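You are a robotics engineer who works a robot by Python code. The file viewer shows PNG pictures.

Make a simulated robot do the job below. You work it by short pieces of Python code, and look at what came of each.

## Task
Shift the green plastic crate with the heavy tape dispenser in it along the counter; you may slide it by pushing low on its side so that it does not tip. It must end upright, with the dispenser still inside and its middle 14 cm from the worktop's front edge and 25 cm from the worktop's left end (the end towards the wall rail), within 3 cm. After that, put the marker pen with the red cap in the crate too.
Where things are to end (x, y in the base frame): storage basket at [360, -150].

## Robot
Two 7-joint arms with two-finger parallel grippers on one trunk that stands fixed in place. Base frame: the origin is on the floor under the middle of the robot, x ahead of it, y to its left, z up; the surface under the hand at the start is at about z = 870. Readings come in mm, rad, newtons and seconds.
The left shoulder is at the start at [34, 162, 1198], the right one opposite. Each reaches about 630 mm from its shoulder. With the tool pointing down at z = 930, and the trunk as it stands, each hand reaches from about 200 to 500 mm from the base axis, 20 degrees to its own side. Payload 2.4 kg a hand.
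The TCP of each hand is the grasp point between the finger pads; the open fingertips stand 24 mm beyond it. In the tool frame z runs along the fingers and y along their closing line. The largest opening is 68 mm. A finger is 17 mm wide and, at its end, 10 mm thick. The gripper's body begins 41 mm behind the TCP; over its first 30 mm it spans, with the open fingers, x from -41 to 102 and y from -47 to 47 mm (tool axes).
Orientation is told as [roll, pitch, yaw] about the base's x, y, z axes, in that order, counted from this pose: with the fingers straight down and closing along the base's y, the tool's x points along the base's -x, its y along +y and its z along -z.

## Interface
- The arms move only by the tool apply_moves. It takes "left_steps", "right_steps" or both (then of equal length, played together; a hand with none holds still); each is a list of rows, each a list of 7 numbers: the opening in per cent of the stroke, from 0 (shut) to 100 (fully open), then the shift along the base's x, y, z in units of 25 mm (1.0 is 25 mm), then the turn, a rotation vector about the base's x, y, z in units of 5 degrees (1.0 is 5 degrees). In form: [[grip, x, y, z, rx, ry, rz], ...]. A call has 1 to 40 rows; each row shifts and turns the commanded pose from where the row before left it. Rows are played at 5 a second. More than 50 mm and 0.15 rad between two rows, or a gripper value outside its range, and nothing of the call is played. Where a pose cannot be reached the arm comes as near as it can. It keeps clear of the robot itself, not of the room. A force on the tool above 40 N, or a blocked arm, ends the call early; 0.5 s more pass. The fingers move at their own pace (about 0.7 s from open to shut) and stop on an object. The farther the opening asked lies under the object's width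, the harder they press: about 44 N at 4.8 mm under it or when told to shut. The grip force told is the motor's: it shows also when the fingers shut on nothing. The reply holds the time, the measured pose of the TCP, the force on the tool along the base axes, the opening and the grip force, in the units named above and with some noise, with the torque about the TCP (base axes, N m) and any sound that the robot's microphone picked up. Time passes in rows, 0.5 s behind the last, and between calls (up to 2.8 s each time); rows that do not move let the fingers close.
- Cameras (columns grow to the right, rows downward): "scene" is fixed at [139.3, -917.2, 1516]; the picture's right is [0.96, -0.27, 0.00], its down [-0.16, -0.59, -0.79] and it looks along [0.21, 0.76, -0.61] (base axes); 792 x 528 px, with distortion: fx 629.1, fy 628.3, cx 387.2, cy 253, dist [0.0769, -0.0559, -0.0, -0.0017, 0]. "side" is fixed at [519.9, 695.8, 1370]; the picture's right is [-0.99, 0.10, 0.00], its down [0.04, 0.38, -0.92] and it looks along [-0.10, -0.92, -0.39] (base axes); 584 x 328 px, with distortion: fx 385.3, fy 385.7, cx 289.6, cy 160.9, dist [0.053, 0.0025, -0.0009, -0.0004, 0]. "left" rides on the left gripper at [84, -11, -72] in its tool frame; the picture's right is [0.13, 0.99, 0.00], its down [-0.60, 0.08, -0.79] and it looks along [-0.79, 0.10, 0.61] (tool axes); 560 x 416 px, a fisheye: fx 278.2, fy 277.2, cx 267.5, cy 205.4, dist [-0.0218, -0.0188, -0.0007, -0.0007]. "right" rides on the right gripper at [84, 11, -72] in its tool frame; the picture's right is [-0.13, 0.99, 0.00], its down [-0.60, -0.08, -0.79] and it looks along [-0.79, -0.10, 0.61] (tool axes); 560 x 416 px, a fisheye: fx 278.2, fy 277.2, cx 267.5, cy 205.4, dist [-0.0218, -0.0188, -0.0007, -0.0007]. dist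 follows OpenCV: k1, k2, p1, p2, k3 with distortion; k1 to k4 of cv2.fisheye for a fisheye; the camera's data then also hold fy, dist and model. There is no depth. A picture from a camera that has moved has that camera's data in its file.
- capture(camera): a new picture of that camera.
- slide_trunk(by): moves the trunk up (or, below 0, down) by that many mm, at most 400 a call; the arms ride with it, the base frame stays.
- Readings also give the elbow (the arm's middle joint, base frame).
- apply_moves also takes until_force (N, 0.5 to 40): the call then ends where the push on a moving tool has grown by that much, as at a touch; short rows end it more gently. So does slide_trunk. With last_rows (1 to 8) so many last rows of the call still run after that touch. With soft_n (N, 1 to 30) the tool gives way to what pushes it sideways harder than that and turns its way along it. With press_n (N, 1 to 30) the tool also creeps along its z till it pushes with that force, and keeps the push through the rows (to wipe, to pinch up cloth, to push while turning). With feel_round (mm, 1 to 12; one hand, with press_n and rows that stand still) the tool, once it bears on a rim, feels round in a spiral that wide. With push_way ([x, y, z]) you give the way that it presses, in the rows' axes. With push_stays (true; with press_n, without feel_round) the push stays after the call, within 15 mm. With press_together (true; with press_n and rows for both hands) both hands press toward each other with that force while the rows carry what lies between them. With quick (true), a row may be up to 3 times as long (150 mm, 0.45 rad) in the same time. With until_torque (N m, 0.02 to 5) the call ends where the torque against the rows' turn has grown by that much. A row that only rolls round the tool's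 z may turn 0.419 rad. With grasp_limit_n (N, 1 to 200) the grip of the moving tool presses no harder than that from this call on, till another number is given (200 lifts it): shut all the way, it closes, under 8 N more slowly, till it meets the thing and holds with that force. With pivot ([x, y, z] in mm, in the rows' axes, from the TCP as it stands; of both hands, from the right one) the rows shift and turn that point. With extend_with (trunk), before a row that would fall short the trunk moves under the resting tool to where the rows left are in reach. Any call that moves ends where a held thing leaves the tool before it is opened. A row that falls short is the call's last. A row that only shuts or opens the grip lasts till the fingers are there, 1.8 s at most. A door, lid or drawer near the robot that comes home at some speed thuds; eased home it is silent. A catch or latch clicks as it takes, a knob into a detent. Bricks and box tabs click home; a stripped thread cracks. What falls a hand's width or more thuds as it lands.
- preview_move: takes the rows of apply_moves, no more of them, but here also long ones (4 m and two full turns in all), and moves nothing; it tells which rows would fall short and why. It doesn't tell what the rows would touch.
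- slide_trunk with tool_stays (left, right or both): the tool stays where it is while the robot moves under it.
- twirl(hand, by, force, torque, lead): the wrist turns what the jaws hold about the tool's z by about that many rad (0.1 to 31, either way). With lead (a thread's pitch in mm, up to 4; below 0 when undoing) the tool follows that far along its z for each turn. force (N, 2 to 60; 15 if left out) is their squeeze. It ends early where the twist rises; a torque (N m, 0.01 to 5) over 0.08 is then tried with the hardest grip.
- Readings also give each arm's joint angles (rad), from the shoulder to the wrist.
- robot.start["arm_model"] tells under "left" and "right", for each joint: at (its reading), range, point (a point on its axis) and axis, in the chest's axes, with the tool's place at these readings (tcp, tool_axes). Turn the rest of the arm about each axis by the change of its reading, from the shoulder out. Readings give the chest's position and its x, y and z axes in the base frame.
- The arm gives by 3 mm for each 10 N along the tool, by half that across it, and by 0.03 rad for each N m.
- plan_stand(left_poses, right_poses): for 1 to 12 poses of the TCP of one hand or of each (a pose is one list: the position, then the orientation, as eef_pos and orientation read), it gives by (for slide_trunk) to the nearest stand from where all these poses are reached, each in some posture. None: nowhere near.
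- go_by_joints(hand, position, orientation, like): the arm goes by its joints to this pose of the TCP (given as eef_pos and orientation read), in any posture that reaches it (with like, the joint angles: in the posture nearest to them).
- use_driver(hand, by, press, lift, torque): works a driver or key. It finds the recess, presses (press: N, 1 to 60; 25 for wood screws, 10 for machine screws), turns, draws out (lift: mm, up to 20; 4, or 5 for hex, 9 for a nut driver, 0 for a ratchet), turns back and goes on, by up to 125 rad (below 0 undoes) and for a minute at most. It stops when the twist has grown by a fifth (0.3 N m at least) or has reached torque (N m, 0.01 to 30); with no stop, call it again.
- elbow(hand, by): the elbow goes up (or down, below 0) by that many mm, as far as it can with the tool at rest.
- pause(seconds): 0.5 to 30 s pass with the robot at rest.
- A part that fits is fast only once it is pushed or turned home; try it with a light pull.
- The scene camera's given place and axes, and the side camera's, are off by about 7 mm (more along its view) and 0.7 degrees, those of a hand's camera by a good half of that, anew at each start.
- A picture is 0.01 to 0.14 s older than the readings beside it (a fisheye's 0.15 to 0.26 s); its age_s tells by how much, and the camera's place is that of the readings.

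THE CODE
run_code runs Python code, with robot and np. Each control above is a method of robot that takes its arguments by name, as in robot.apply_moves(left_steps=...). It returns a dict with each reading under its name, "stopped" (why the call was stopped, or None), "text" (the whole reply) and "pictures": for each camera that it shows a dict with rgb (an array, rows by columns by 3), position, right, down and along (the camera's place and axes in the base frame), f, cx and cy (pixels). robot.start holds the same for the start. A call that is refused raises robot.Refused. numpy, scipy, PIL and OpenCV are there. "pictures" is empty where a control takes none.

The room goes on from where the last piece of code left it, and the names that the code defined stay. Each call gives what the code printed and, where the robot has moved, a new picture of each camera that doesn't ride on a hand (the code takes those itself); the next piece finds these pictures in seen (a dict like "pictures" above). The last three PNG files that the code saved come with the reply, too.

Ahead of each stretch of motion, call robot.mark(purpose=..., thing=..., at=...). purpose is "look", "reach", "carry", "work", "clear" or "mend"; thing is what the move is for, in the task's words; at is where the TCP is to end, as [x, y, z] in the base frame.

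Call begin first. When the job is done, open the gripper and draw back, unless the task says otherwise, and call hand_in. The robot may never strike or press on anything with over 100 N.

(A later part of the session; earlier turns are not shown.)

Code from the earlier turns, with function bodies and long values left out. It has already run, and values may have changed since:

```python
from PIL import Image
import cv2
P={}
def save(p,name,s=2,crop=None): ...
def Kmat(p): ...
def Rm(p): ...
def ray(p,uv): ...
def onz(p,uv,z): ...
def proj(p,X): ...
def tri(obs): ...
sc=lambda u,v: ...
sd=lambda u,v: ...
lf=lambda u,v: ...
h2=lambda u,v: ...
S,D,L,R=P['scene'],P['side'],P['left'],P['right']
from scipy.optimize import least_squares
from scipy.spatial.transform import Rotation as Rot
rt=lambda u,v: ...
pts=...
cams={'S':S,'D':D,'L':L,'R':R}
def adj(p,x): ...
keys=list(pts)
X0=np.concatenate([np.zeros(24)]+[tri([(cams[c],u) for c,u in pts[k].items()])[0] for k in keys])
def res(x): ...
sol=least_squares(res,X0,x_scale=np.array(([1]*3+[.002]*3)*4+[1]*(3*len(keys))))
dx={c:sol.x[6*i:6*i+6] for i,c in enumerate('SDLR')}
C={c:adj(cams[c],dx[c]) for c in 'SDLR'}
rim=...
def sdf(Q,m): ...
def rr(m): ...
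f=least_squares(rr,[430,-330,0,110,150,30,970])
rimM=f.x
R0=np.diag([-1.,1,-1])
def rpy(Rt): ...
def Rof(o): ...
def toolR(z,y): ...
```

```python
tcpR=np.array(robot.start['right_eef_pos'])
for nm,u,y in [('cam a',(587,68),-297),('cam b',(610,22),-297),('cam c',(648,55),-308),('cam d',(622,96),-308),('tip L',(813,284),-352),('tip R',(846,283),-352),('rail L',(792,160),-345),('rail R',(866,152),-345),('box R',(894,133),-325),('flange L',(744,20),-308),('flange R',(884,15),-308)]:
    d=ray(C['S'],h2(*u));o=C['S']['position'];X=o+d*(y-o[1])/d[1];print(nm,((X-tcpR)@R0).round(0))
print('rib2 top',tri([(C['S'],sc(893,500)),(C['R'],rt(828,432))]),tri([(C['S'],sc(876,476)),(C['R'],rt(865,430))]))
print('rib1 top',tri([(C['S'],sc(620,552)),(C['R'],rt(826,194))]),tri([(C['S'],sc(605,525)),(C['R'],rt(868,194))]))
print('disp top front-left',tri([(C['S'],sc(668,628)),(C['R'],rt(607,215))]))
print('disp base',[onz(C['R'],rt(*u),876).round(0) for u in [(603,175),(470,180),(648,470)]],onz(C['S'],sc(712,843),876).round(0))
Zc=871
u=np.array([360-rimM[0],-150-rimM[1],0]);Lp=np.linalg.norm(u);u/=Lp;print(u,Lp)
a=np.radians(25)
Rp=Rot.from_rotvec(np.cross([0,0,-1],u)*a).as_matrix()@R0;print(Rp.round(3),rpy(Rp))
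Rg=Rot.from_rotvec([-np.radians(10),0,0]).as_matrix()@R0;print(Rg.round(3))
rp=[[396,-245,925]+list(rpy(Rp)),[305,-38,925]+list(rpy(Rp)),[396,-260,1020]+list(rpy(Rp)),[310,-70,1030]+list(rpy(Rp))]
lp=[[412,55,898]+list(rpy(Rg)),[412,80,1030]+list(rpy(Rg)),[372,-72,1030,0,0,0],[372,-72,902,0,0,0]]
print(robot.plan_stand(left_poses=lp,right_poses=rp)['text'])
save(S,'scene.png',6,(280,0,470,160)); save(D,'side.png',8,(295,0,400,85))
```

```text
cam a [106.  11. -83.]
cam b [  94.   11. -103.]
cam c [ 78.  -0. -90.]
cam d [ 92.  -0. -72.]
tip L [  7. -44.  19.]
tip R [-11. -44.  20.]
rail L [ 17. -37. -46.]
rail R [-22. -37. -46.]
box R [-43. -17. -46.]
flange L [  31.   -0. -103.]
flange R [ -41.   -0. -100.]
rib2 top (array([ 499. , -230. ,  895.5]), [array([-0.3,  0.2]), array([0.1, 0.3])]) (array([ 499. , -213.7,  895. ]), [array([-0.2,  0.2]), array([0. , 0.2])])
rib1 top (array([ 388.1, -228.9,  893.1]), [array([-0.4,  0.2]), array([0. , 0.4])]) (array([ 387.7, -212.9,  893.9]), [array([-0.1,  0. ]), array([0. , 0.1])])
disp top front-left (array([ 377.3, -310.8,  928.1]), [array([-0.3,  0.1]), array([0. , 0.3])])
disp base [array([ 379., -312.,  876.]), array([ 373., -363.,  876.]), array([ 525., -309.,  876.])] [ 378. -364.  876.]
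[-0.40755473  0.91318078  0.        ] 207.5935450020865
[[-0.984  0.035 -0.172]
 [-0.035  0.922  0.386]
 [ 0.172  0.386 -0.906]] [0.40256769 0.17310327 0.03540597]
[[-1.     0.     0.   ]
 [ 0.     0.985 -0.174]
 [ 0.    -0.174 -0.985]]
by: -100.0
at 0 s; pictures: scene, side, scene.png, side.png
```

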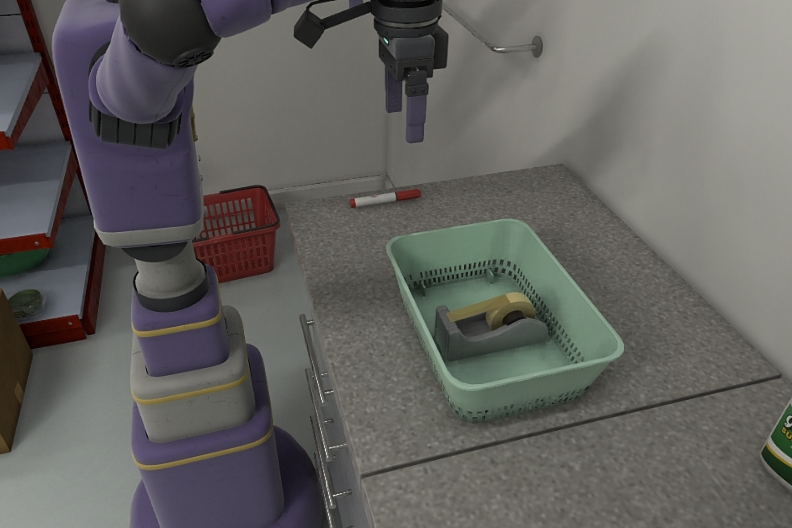

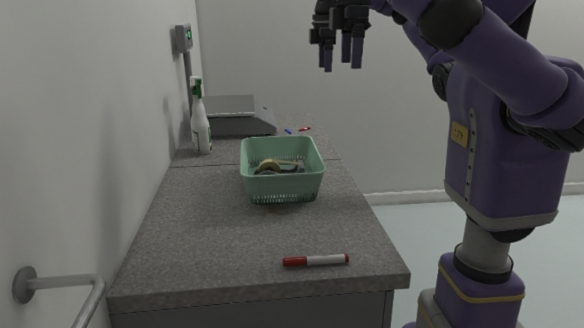

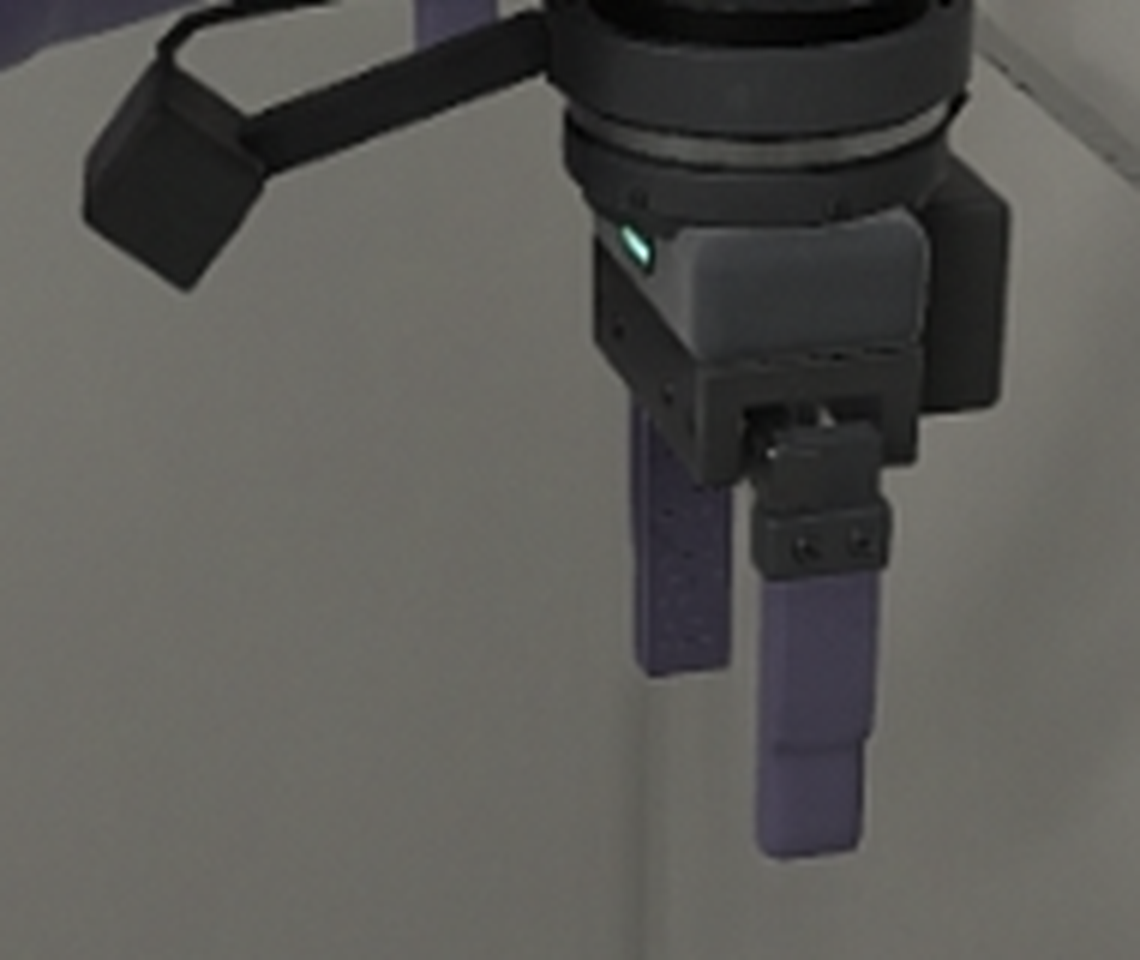

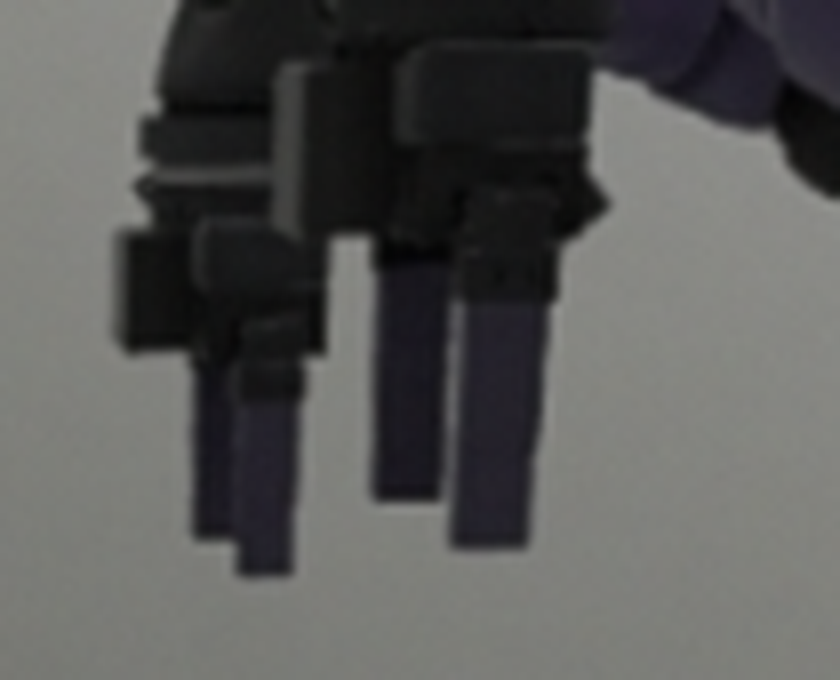

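```python
from scipy.special import comb
def bez(ctrl,n,ease=True):
    ctrl=np.array(ctrl,float);k=len(ctrl)-1;t=np.linspace(0,1,400)
    B=sum(comb(k,i)*(t**i*(1-t)**(k-i))[:,None]*ctrl[i] for i in range(k+1))
    return resamp(B,n,ease)
def prof(n,ramp=3):
    v=np.array([min(1,(i+.7)/ramp,(n-i-.3)/ramp) for i in range(n)]);return np.r_[0,np.cumsum(v)]/v.sum()
def resamp(B,n,ease=True):
    s=np.r_[0,np.cumsum(np.linalg.norm(np.diff(B,axis=0),axis=1))]
    q=(prof(n) if ease else np.linspace(0,1,n+1))*s[-1]
    return np.stack([np.interp(q,s,B[:,j]) for j in range(3)],1)
def rows(path,Ra,Rb,g0,g1,rot=(0,1),gr=(0,1)):
    n=len(path)-1;t=np.linspace(0,1,n+1)
    w=np.clip((t-rot[0])/(rot[1]-rot[0]),0,1);w=w*w*(3-2*w)
    g=g0+(g1-g0)*np.clip((t-gr[0])/(gr[1]-gr[0]),0,1)
    rv=Rot.from_matrix(Rb@Ra.T).as_rotvec()
    return [[float(g[i+1])]+list(map(float,(path[i+1]-path[i])/25))+list(map(float,rv*(w[i+1]-w[i])/np.radians(5))) for i in range(n)]
def pose(r,h): return np.array(r[h+'_eef_pos'],float),Rof(r[h+'_orientation'])
pre=np.array([413,-242,915.]); endp=np.array([315,-41,915.]); hov=np.array([412,76,1020.])
robot.mark(purpose='reach',thing='green plastic crate',at=pre.tolist())
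r=robot.slide_trunk(by=-110);print(r['text'])
pR,RR=pose(r,'right');pL,RL=pose(r,'left')
n=13
rsA=rows(bez([pR,[413,-252,1070],pre+[2,-4,80],pre],n),RR,Rp,100,0,(0,.7),(0,.45))
lsA=rows(bez([pL,[400,76,1130],hov],n),RL,Rg,100,60,(0,1),(0,.4))
rsP=rows(bez([pre,endp],20),Rp,Rp,0,0)
print(robot.preview_move(right_steps=rsA+rsP,left_steps=lsA+[[60,0,0,0,0,0,0]]*20)['text'])
```

```text
t: 1.9
left_eef_pos: [325.3, -36.3, 1169.6]
left_orientation: [0.0, 0.0, 0.001]
left_contact_force: [1.1, 0.1, -0.2]
left_moment: [0.02, 0.0, 0.01]
left_gripper_width: 68.3
left_grasp_force: 0.1
left_joint angles: [2.307, 0.033, -1.36, 1.114, 2.073, -2.012, 1.264]
left_elbow: [242.0, 148.0, 1230.4]
right_eef_pos: [322.5, -307.8, 1118.7]
right_orientation: [0.002, 0.0, 0.0]
right_contact_force: [0.0, 0.0, -0.1]
right_moment: [0.02, -0.03, 0.02]
right_gripper_width: 67.9
right_grasp_force: 0.0
right_joint angles: [-0.113, 2.213, 0.501, 1.562, -0.939, 1.751, -2.854]
right_elbow: [105.9, -349.4, 1231.7]
trunk travel left (down, up): [-301.0, 548.0]
chest position: [33.6, -1.9, 1088.9]
chest axes: [[0.9931, 0.0002, -0.1176], [0.0, 1.0, 0.0021], [0.1176, -0.0021, 0.9931]]
right hand would fall short: row 12 (row 12: joint 1, 7 at its end (1 is at the shoulder); short by 8.0 mm and 0.0 rad; another posture of the arm reaches the last pose; with extend_with the robot looks for a place from which the rows are in reach)
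at 2 s; pictures: scene, side
```

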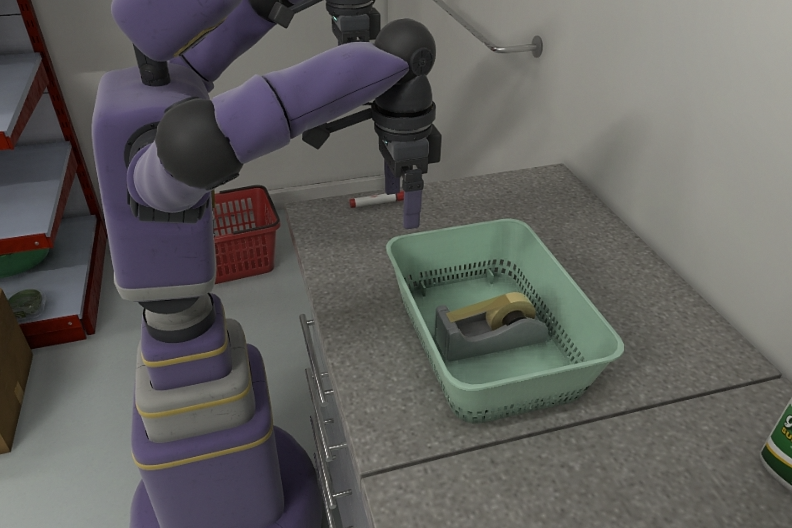

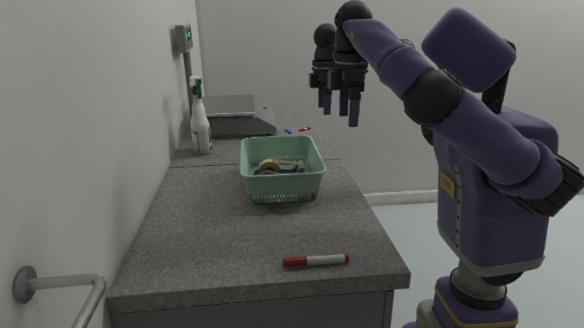

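```python
AM=robot.start['arm_model']
def fk(h,q,rd):
    m=AM[h];Rw=np.eye(3);t=np.zeros(3);pp=[]
    for i in range(7):
        p=np.array(m['point'][i]);ax=np.array(m['axis'][i]);ax/=np.linalg.norm(ax)
        pp.append(Rw@p+t)
        Ri=Rot.from_rotvec(ax*(q[i]-m['at'][i])).as_matrix()
        t=t+Rw@(p-Ri@p);Rw=Rw@Ri
    Cx=np.array(rd['chest axes']).T;cp=np.array(rd['chest position'])
    return cp+Cx@(Rw@np.array(m['tcp'])+t),Cx@Rw@np.array(m['tool_axes']).T,[cp+Cx@p for p in pp]
print(fk('right',r['right_joint angles'],r)[:2])
def iks(h,p,Rt,rd,N=25):
    rg=np.array(AM[h]['range']);out=[];rng=np.random.default_rng(0)
    for k in range(N):
        def f(q):
            a,b,_=fk(h,q,rd);return np.r_[(a-p)/100,Rot.from_matrix(b@Rt.T).as_rotvec()]
        s=least_squares(f,rng.uniform(rg[:,0],rg[:,1]),bounds=(rg[:,0],rg[:,1]),max_nfev=60)
        if s.cost<1e-6: out.append((s.x.round(2),fk(h,s.x,rd)[2][3].round(0)))
    return sorted(out,key=lambda o:o[0][0])
for p in (pre,endp):
    print(p)
    for o in iks('right',p,Rp,r): print(*o)
for yaw in (-20,10,24,40):
    Ry=Rp@Rot.from_rotvec([0,0,-np.radians(yaw)]).as_matrix()
    a_=rows(bez([pR,[413,-252,1070],pre+[2,-4,80],pre],n),RR,Ry,100,0,(0,.7),(0,.45))
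    print(yaw,robot.preview_move(right_steps=a_+rsP)['text'])
```

```text
(array([ 317.33321793, -304.81654541, 1121.14342665]), array([[-1.00003589e+00, -1.62188425e-03,  4.11691925e-03],
       [-1.53025951e-03,  1.00000765e+00, -6.00586057e-04],
       [-4.11667381e-03, -6.07977056e-04, -1.00004597e+00]]))
[ 413. -242.  915.]
[-0.99  2.54  0.36  1.1  -0.28  1.27  2.98] [ 240. -290. 1157.]
[ 1.19  0.73 -0.67  1.1   1.43 -1.96  0.27] [ 225. -309. 1016.]
[ 1.24  0.77 -0.79  1.1   1.52 -1.9   0.27] [ 223. -315. 1025.]
[ 1.32  0.82 -0.97  1.1  -1.51  1.83 -2.87] [ 222. -321. 1037.]
[ 1.33  0.82 -0.98  1.1   1.64 -1.82  0.27] [ 222. -321. 1038.]
[ 1.39  0.84 -1.12  1.1  -1.41  1.77 -2.87] [ 221. -325. 1048.]
[ 1.59  0.88 -1.51  1.1  -1.19  1.63 -2.91] [ 221. -329. 1073.]
[ 1.62 -0.18  1.56  1.1   1.73  1.97  2.23] [ 288. -145. 1073.]
[ 1.64  0.88 -1.59  1.1  -1.14  1.6  -2.93] [ 221. -329. 1079.]
[ 1.83  0.85 -1.96  1.1  -0.93  1.48 -3.  ] [ 223. -326. 1104.]
[ 2.09  0.08  2.56  1.1  -2.35 -1.42 -0.73] [ 275. -195. 1162.]
[315. -41. 915.]
[ 0.88  0.4  -0.62  1.95  1.35 -1.98  1.17] [ 221. -242.  940.]
[ 0.93  0.46 -0.69  1.95  1.4  -1.91  1.18] [ 224. -252.  950.]
[ 1.09  0.59 -0.92  1.95  1.53 -1.7   1.21] [ 231. -278.  983.]
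[ 1.23  0.67 -1.1   1.95 -1.52  1.55 -1.93] [ 236. -291. 1010.]
[ 1.4   0.72 -1.31  1.95  1.71 -1.41  1.19] [ 239. -299. 1038.]
[ 1.53  0.73 -1.47  1.95 -1.37  1.3  -1.97] [ 242. -303. 1060.]
[ 2.29  0.46 -2.46  1.95 -0.62  0.68 -2.44] [ 242. -252. 1198.]
[ 2.36  0.38 -2.56  1.95  2.71 -0.62  0.55] [ 240. -236. 1212.]
-20 every row is in reach
10 right hand would fall short: row 8, 9, 10, 11, 13, 32 (row 8: joint 1, 7 at its end (1 is at the shoulder); short by 10.0 mm and 0.017 rad; another posture of the arm reaches the last pose; with extend_with the robot looks for a place from which the rows are in reach)
24 right hand would fall short: row 6, 7, 8, 9, 11, 30, 31, 32 (row 6: joint 1, 7 at its end (1 is at the shoulder); short by 9.0 mm and 0.035 rad; another posture of the arm reaches the last pose; with extend_with the robot looks for a place from which the rows are in reach)
40 right hand would fall short: row 5, 6, 7, 8, 9 (row 5: the arm would meet the robot's body; short by 18.0 mm and 0.105 rad; another posture of the arm reaches the last pose; with extend_with the robot looks for a place from which the rows are in reach)
at 2 s; pictures: scene, side
```

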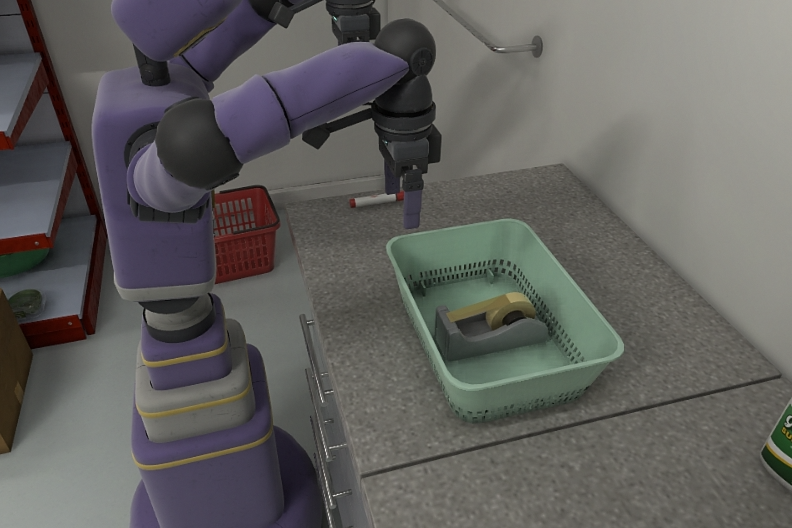

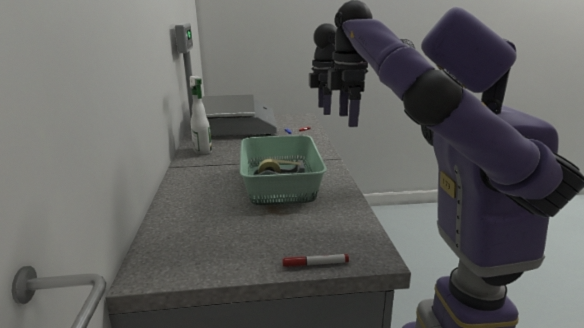

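```python
def ikm(h,p,Rt,rd,q0):
    rg=np.array(AM[h]['range'])
    def f(q):
        a,b,_=fk(h,q,rd);m=np.minimum(q-rg[:,0],rg[:,1]-q)
        return np.r_[(a-p),100*Rot.from_matrix(b@Rt.T).as_rotvec(),np.maximum(0,.4-m)**2*5,.01*(q-q0)]
    s=least_squares(f,q0);return s.x,np.minimum(s.x-rg[:,0],rg[:,1]-s.x).min()
for tilt,yaw in ((25,-20),(25,-30),(22,-20)):
    Ry=Rot.from_rotvec(np.cross([0,0,-1],u)*np.radians(tilt)).as_matrix()@R0@Rot.from_rotvec([0,0,-np.radians(yaw)]).as_matrix()
    q=np.array(r['right_joint angles']);print(tilt,yaw)
    for p in [pre+[0,-5,90],pre,pre*.75+endp*.25,(pre+endp)/2,endp,endp+[5,-25,100],np.array([325,-230,1060.])]:
        q,m=ikm('right',p,Ry,r,q);print(p,q.round(2),round(m,2),fk('right',q,r)[2][3].round(0))
    for nm,pt in [('tipA',(8.5,10,24)),('tipB',(-8.5,10,24)),('tipC',(-8.5,-10,24)),('railA',(20,38,-41)),('railB',(-20,38,-41)),('railC',(20,-38,-41)),('railD',(-20,-38,-41)),('box',(-41,-20,-45)),('cam',(92,11,-70))]:
        print('  ',nm,(Ry@pt).round(0))
```

```text
25 -20
[ 413. -247. 1005.] [-0.94  2.38  0.85  1.03 -0.66  1.61 -2.69] 0.19 [ 219. -313. 1164.]
[ 413. -242.  915.] [-1.06  2.42  0.63  1.1  -0.53  1.32 -2.82] 0.09 [ 232. -308. 1140.]
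[ 388.5  -191.75  915.  ] [-0.97  2.39  0.66  1.44 -0.62  1.15 -2.6 ] 0.18 [ 222. -313. 1156.]
[ 364.  -141.5  915. ] [-0.96  2.39  0.74  1.67 -0.72  1.03 -2.36] 0.18 [ 222. -312. 1159.]
[315. -41. 915.] [-1.05  2.52  0.96  1.95 -0.96  0.86 -1.83] 0.04 [ 245. -282. 1156.]
[ 320.  -66. 1015.] [-0.9   2.39  1.18  1.89 -0.81  1.22 -1.84] 0.18 [ 216. -308. 1180.]
[ 325. -230. 1060.] [-0.5   2.1   0.76  1.62 -0.7   1.62 -2.36] 0.38 [ 142. -359. 1188.]
   tipA [ -8.  20. -16.]
   tipB [  7.  16. -21.]
   tipC [ -0.  -2. -27.]
   railA [ 3. 23. 55.]
   railB [39. 12. 43.]
   railC [-25. -44.  31.]
   railD [ 11. -55.  20.]
   box [ 38. -47.  23.]
   cam [-68.   9.  94.]
25 -30
[ 413. -247. 1005.] [-0.94  2.38  0.84  1.03 -0.66  1.61 -2.52] 0.18 [ 219. -312. 1165.]
[ 413. -242.  915.] [-1.05  2.44  0.58  1.1  -0.48  1.31 -2.67] 0.11 [ 234. -304. 1144.]
[ 388.5  -191.75  915.  ] [-0.97  2.39  0.66  1.44 -0.62  1.15 -2.43] 0.18 [ 222. -313. 1156.]
[ 364.  -141.5  915. ] [-0.96  2.39  0.74  1.67 -0.72  1.03 -2.18] 0.18 [ 222. -312. 1159.]
[315. -41. 915.] [-1.05  2.52  0.96  1.95 -0.96  0.86 -1.66] 0.04 [ 245. -282. 1156.]
[ 320.  -66. 1015.] [-0.9   2.39  1.18  1.89 -0.81  1.22 -1.67] 0.18 [ 216. -308. 1180.]
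[ 325. -230. 1060.] [-0.5   2.1   0.76  1.62 -0.7   1.62 -2.19] 0.38 [ 142. -359. 1188.]
   tipA [ -6.  21. -16.]
   tipB [  8.  14. -22.]
   tipC [ -2.  -3. -27.]
   railA [10. 24. 53.]
   railB [44.  7. 40.]
   railC [-29. -38.  35.]
   railD [  4. -55.  21.]
   box [ 32. -51.  22.]
   cam [-59.  22.  98.]
22 -20
[ 413. -247. 1005.] [-0.92  2.37  0.86  1.08 -0.72  1.59 -2.65] 0.2 [ 216. -315. 1166.]
[ 413. -242.  915.] [-1.04  2.42  0.63  1.16 -0.59  1.28 -2.78] 0.12 [ 230. -309. 1145.]
[ 388.5  -191.75  915.  ] [-0.96  2.38  0.68  1.47 -0.69  1.14 -2.54] 0.18 [ 221. -314. 1157.]
[ 364.  -141.5  915. ] [-0.96  2.39  0.76  1.7  -0.8   1.03 -2.29] 0.18 [ 222. -312. 1160.]
[315. -41. 915.] [-1.05  2.54  0.99  1.96 -1.03  0.89 -1.76] 0.03 [ 247. -280. 1156.]
[ 320.  -66. 1015.] [-0.91  2.4   1.21  1.9  -0.86  1.25 -1.79] 0.16 [ 218. -305. 1181.]
[ 325. -230. 1060.] [-0.49  2.1   0.79  1.65 -0.75  1.62 -2.33] 0.38 [ 142. -359. 1189.]
   tipA [ -8.  20. -17.]
   tipB [  8.  15. -22.]
   tipC [  1.  -3. -27.]
   railA [ 2. 26. 53.]
   railB [38. 14. 43.]
   railC [-26. -42.  33.]
   railD [ 11. -54.  23.]
   box [ 37. -45.  26.]
   cam [-70.  13.  92.]
at 2 s; pictures: none, as the robot has not moved
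```

```python
Ry=Rp@Rot.from_rotvec([0,0,np.radians(20)]).as_matrix()
pre=np.array([413,-242,916.]); endp=np.array([319,-41,916.])
n=14
rsA=rows(bez([pR,[413,-250,1070],pre+[2,-3,80],pre],n),RR,Ry,100,0,(0,.7),(0,.45))
lsA=rows(bez([pL,[400,76,1130],hov],n),RL,Rg,100,60,(0,1),(0,.4))
rsP=rows(bez([pre,endp],20),Ry,Ry,0,0)
pv=robot.preview_move(right_steps=rsA+rsP,left_steps=lsA+[[60,0,0,0,0,0,0]]*20)['text'];print(pv)
if 'every row' in pv and 'short' not in pv:
    robot.mark(purpose='reach',thing='green plastic crate',at=pre.tolist())
    r=robot.apply_moves(right_steps=rsA,left_steps=lsA);print(r['text'])
    R1=robot.capture(camera='right')['pictures']['right'];L1=robot.capture(camera='left')['pictures']['left']
    save(R1,'right.png',2);save(L1,'left.png',2)
```

```text
every row is in reach
t: 5.8
left_eef_pos: [410.2, 76.4, 1019.1]
left_orientation: [-0.173, 0.002, -0.004]
left_contact_force: [-0.5, 0.3, 0.5]
left_moment: [-0.03, 0.02, -0.01]
left_gripper_width: 41.3
left_grasp_force: 0.1
left_joint angles: [2.037, 0.557, -1.691, 1.487, 1.965, -1.522, 0.923]
left_elbow: [251.7, 266.9, 1155.6]
right_eef_pos: [410.4, -239.5, 914.7]
right_orientation: [0.32, 0.299, -0.301]
right_contact_force: [-0.4, -0.8, 0.4]
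right_moment: [0.01, -0.02, -0.02]
right_gripper_width: 0.0
right_grasp_force: 34.1
right_joint angles: [-1.047, 2.367, 0.696, 1.19, -0.616, 1.311, -2.752]
right_elbow: [222.4, -317.1, 1143.4]
left joints allow a turn about the tool's z of: [3.84, -2.443]
right joints allow a turn about the tool's z of: [5.934, -0.175]
trunk travel left (down, up): [-301.0, 548.0]
chest position: [35.4, -1.1, 1087.8]
chest axes: [[0.9929, 0.0001, -0.1191], [0.0, 1.0, 0.0009], [0.1191, -0.0008, 0.9929]]
at 6 s; pictures: scene, side, right.png, left.png
```

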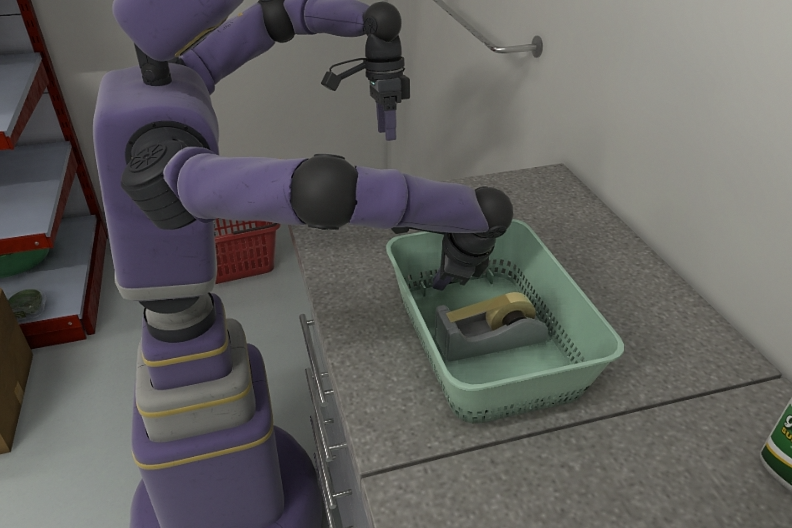

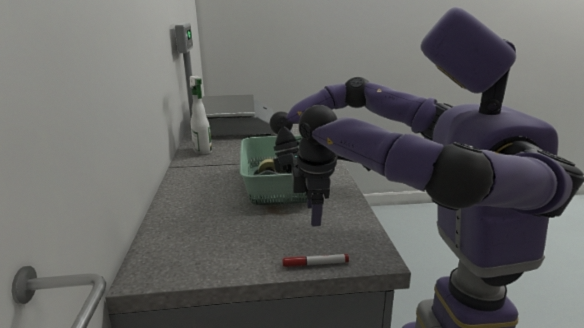

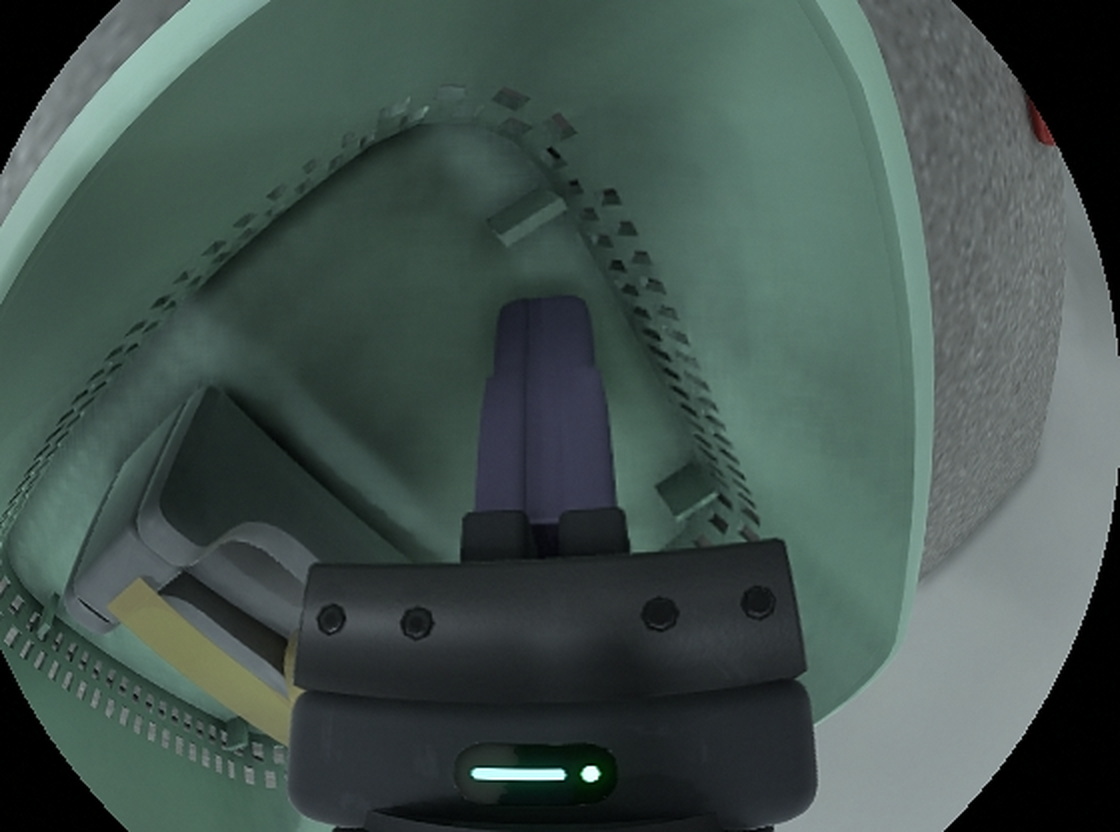

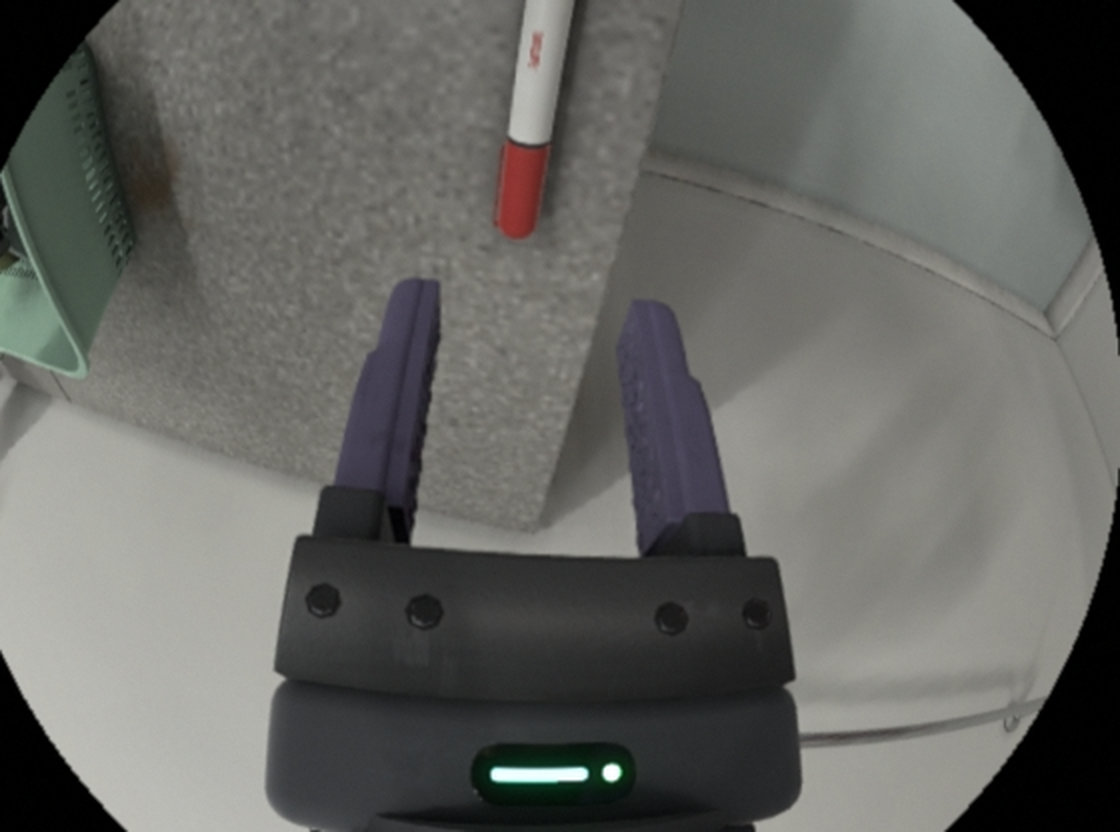

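```python
pR,RR=pose(r,'right')
endp=np.array([319,-41,915.])
rsP=rows(bez([pR,endp],20),RR,RR,0,0)
pv=robot.preview_move(right_steps=rsP)['text'];print(pv)
if 'short' not in pv:
    robot.mark(purpose='work',thing='green plastic crate',at=endp.tolist())
    r=robot.apply_moves(right_steps=rsP);print(r['text'])
    R2=robot.capture(camera='right')['pictures']['right'];L2=robot.capture(camera='left')['pictures']['left']
    save(R2,'right.png',2);save(L2,'left.png',2)
```

```text
every row is in reach
t: 10.8
left_eef_pos: [411.2, 78.1, 1018.2]
left_orientation: [-0.173, 0.003, -0.004]
left_contact_force: [-0.5, 0.1, -1.1]
left_moment: [0.01, 0.02, 0.0]
left_gripper_width: 41.3
left_grasp_force: 0.0
left_joint angles: [2.035, 0.555, -1.693, 1.484, 1.965, -1.522, 0.922]
left_elbow: [251.7, 266.9, 1155.6]
right_eef_pos: [317.4, -41.6, 916.2]
right_orientation: [0.32, 0.299, -0.301]
right_contact_force: [0.5, -0.4, 0.5]
right_moment: [0.0, -0.01, 0.0]
right_gripper_width: 0.0
right_grasp_force: 33.8
right_joint angles: [-0.976, 2.56, 0.885, 1.963, -0.885, 0.806, -1.878]
right_elbow: [240.0, -277.7, 1172.0]
right joints allow a turn about the tool's z of: [4.887, -1.222]
trunk travel left (down, up): [-301.0, 548.0]
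chest position: [33.1, -0.5, 1088.7]
chest axes: [[0.9929, 0.0001, -0.1187], [-0.0001, 1.0, 0.0], [0.1187, 0.0, 0.9929]]
at 11 s; pictures: scene, side, right.png, left.png
```

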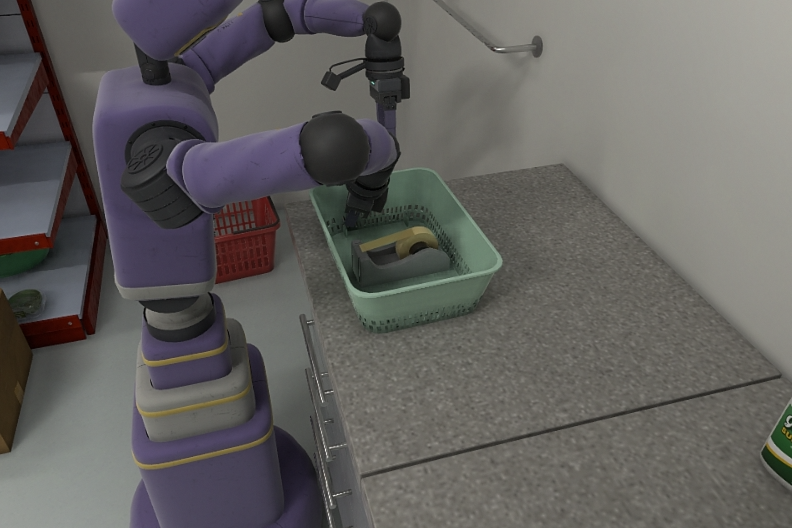

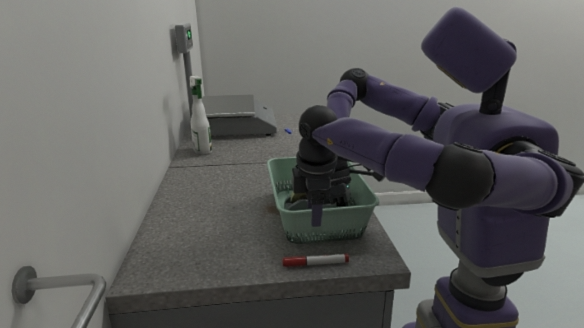

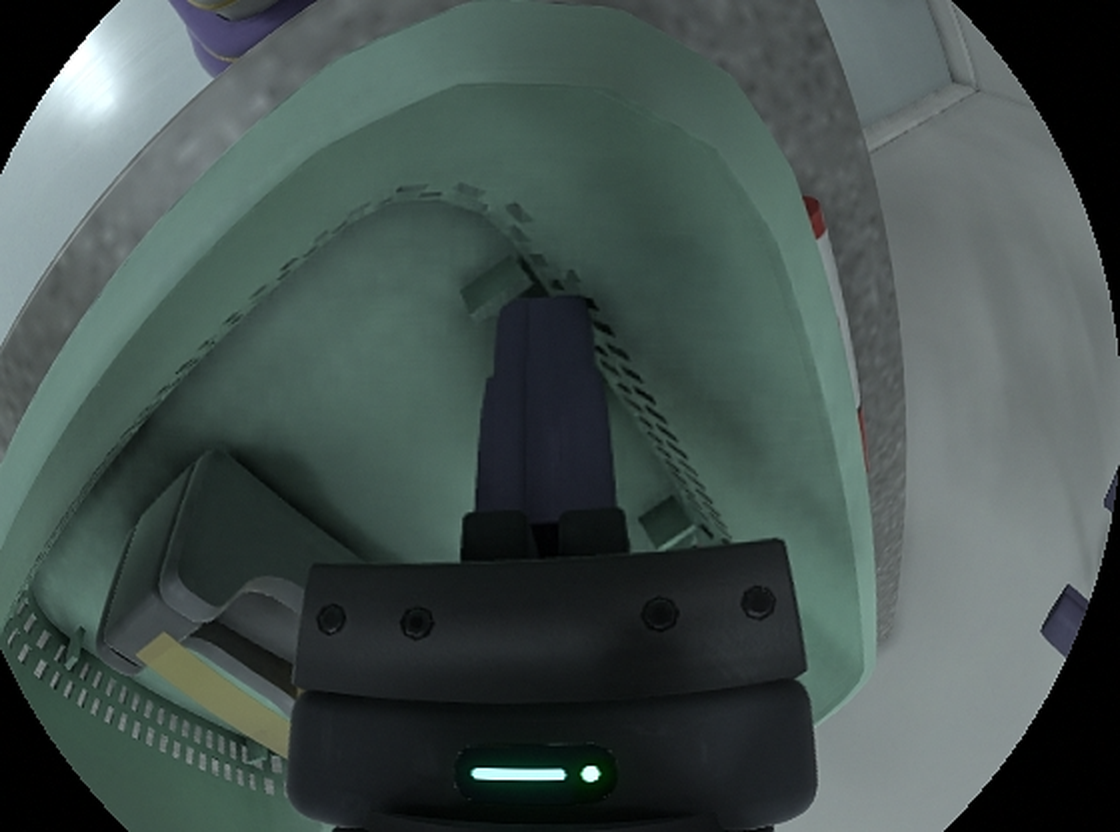

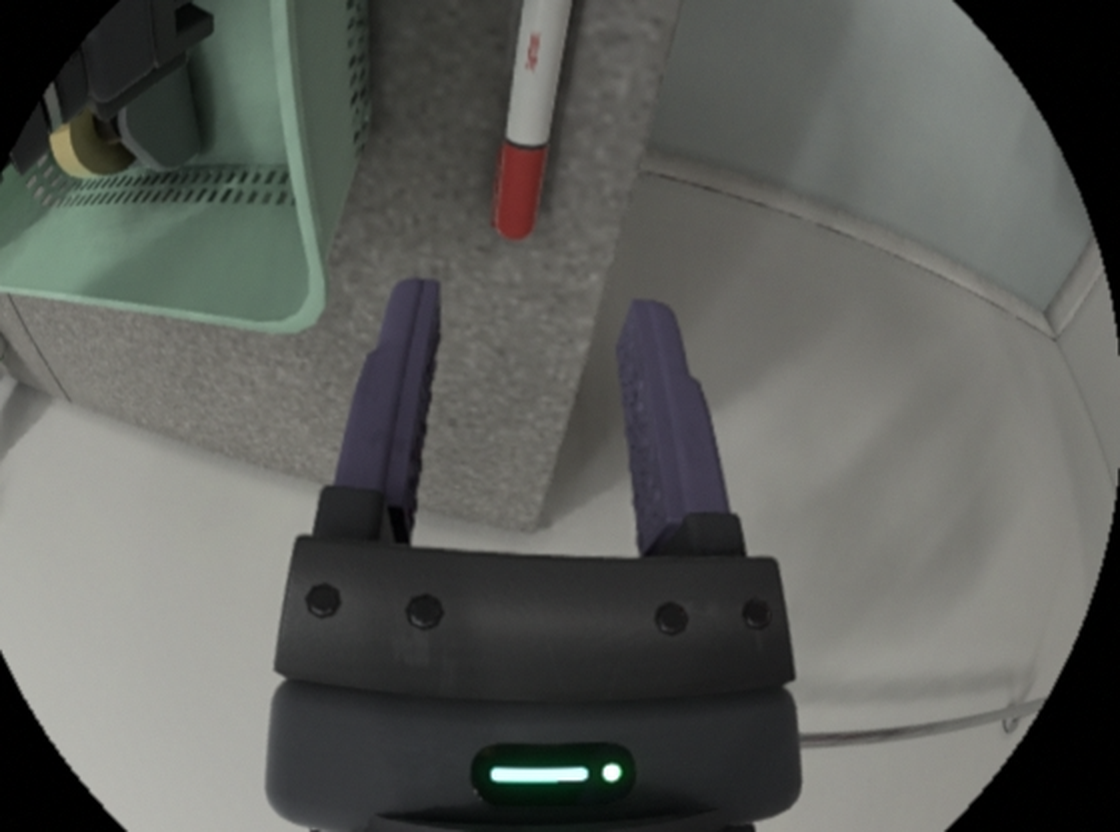

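```python
def hadj(p,c):
    p0=cams[c];T=Rm(p)@Rm(p0).T
    return adj(p,np.r_[T@dx[c][:3],T@dx[c][3:]])
L2a=hadj(L2,'L')
def rimpts(m,n=200):
    cx,cy,yaw,a,b,rr_,z=m;o=[]
    for k,(sx,sy) in enumerate([(1,1),(-1,1),(-1,-1),(1,-1)]):
        for t in np.linspace(k*np.pi/2,(k+1)*np.pi/2,10): o.append([sx*(a-rr_)+rr_*np.cos(t),sy*(b-rr_)+rr_*np.sin(t),0])
    o=resamp(np.array(o+o[:1]),n,False)
    return o@Rot.from_rotvec([0,0,yaw]).as_matrix().T+[cx,cy,z]
ob=[(C['S'],u_) for u_ in [(310.5,194),(502,262),(420,168),(468,212),(430,284),(365,297)]]+[(C['D'],u_) for u_ in [(267,161),(280,158),(379,202),(278,207),(345,209)]]+[(L2a,h2(*u_)) for u_ in [(10,293),(150,312),(280,334),(326,298),(302,120),(288,10)]]
def rr2(m):
    mm=np.r_[m,rimM[3:]];return sdf(np.array([onz(p,u_,mm[6]) for p,u_ in ob]),mm)
f=least_squares(rr2,[360,-150,0]);m2=np.r_[f.x,rimM[3:]];print(f.x,np.degrees(f.x[2]),f.fun.round(1))
def over(p,X,name,s,crop):
    im=np.array(Image.fromarray(p['rgb']).crop(crop).resize(((crop[2]-crop[0])*s,(crop[3]-crop[1])*s),Image.LANCZOS))
    for q in proj(p,X): cv2.circle(im,(int((q[0]+.5-crop[0])*s),int((q[1]+.5-crop[1])*s)),1,(255,0,255),-1)
    Image.fromarray(im).save(name)
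over(adj(seen['scene'],dx['S']),rimpts(m2),'scene.png',4,(270,140,580,350))
over(adj(seen['side'],dx['D']),rimpts(m2),'side.png',5,(230,130,430,300))
for nm,uv in (('joint',h2(526,146)),('tip',h2(513,238))):
    print(nm,tri([(L2a,uv)]+[(C[c],x) for c,x in pts[nm].items()]),tri([(L2a,uv),(C['L'],pts[nm]['L'])])[0],tri([(L2,uv),(L,pts[nm]['L'])])[0],onz(L2a,uv,881))
print(onz(L2a,h2(522,5),881),onz(L2a,h2(571,8),881))
print('left edge',onz(L2a,h2(679,5),871),onz(L2a,h2(610,280),871),onz(L2a,h2(537,532),871))
```

```text
[ 3.67673867e+02 -1.52709647e+02  3.80948677e-02] 2.182675141701124 [-2.5  0.1 -5.9  0.6  0.4  3.  -1.  -5.2 -0.6 -2.7  2.4  1.1  0.4  1.5
  0.4  1.  -0.3]
joint (array([424.8,  52.1, 882.7]), [array([-1.7, -3.5]), array([ 0.5, -0.4]), array([-1. ,  0.3]), array([0.5, 0.1]), array([0.5, 0.1])]) [428.6  52.9 877.1] [425.1  49.7 873. ] [428.55246622  53.68583678 881.        ]
tip (array([473. ,  52. , 883.1]), [array([-1.5, -2.7]), array([ 0.1, -0.7]), array([-0.6,  0.3]), array([0.5, 0.3]), array([0., 0.])]) [475.8  52.6 880.2] [471.4  49.2 877.5] [477.231392    53.41454562 881.        ]
[366.42366903  44.4879695  881.        ] [364.68476464  62.44230933 881.        ]
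left edge [354.97405966 100.95263156 871.        ] [497.22161828 103.01293831 871.        ] [790.44928685 104.77456497 871.        ]
at 11 s; pictures: scene.png, side.png
```

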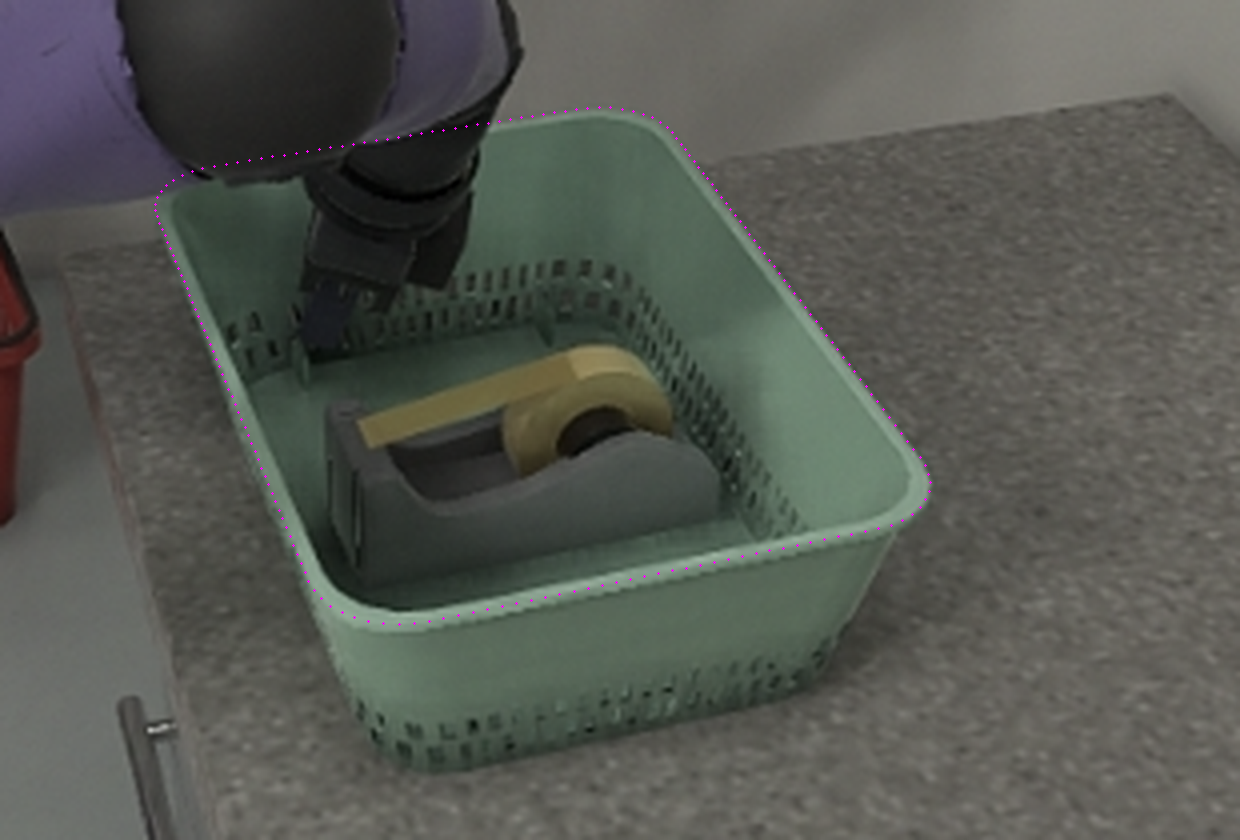

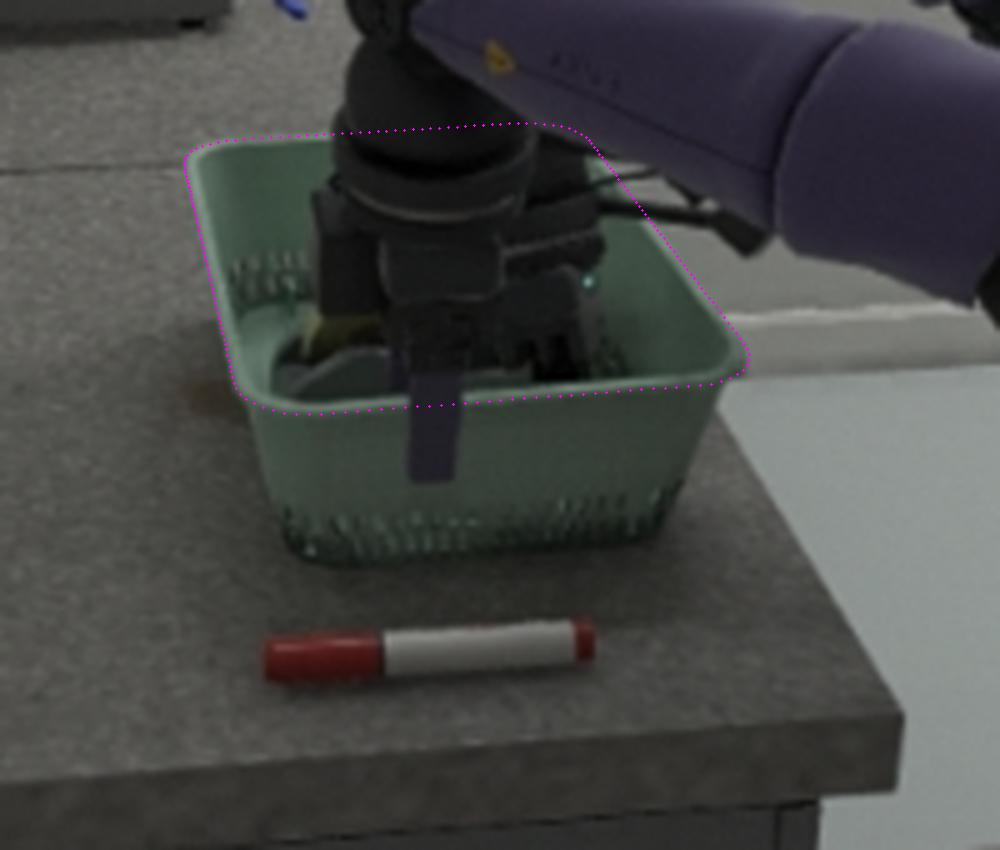

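```python
pR,RR=pose(r,'right');pL,RL=pose(r,'left')
park=np.array([325,-290,1085.])
rsC=rows(bez([pR,pR+[5,-15,30],pR+[8,-25,165],park],13),RR,R0,0,100,(.3,1),(.45,.9))
Rg2=Rot.from_rotvec([-np.radians(3),0,0]).as_matrix()@R0
gp=np.array([409,53,898.])
lsG=rows(bez([pL,gp+[0,4,55],gp],9),RL,Rg2,60,60,(0,.75))
pv=robot.preview_move(right_steps=rsC)['text'];pv2=robot.preview_move(left_steps=lsG)['text'];print(pv,pv2)
if 'short' not in pv+pv2:
    robot.mark(purpose='clear',thing='green plastic crate',at=park.tolist())
    r=robot.apply_moves(right_steps=rsC);print(r['stopped'],r['right_eef_pos'])
    if not r['stopped']:
        pL,RL=pose(r,'left');lsG=rows(bez([pL,gp+[0,4,55],gp],9),RL,Rg2,60,60,(0,.75))
        robot.mark(purpose='reach',thing='marker pen with the red cap',at=gp.tolist())
        r=robot.apply_moves(left_steps=lsG);print(r['text'])
        L3=robot.capture(camera='left')['pictures']['left'];R3=robot.capture(camera='right')['pictures']['right']
        save(L3,'left.png',2);save(R3,'right.png',2)
```

```text
every row is in reach every row is in reach
None [327.1, -290.0, 1085.5]
t: 16.6
left_eef_pos: [410.6, 53.2, 896.9]
left_orientation: [-0.052, -0.001, 0.002]
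left_contact_force: [0.4, 0.1, 0.1]
left_moment: [0.01, 0.0, -0.01]
left_gripper_width: 41.3
left_grasp_force: 0.1
left_joint angles: [1.822, 0.429, -1.861, 1.52, 1.731, -1.297, 1.052]
left_elbow: [272.8, 235.7, 1111.6]
right_eef_pos: [327.0, -290.2, 1085.5]
right_orientation: [0.008, 0.003, -0.001]
right_contact_force: [-0.2, -0.2, -0.2]
right_moment: [0.0, 0.0, 0.01]
right_gripper_width: 67.8
right_grasp_force: 0.1
right_joint angles: [-0.412, 2.026, 0.915, 1.693, -1.124, 1.829, -2.649]
right_elbow: [125.5, -366.7, 1184.0]
left joints allow a turn about the tool's z of: [4.014, -1.92]
trunk travel left (down, up): [-301.0, 548.0]
chest position: [32.5, -1.5, 1088.2]
chest axes: [[0.9929, 0.0002, -0.1189], [0.0, 1.0, 0.0014], [0.1189, -0.0014, 0.9929]]
at 17 s; pictures: scene, side, left.png, right.png
```

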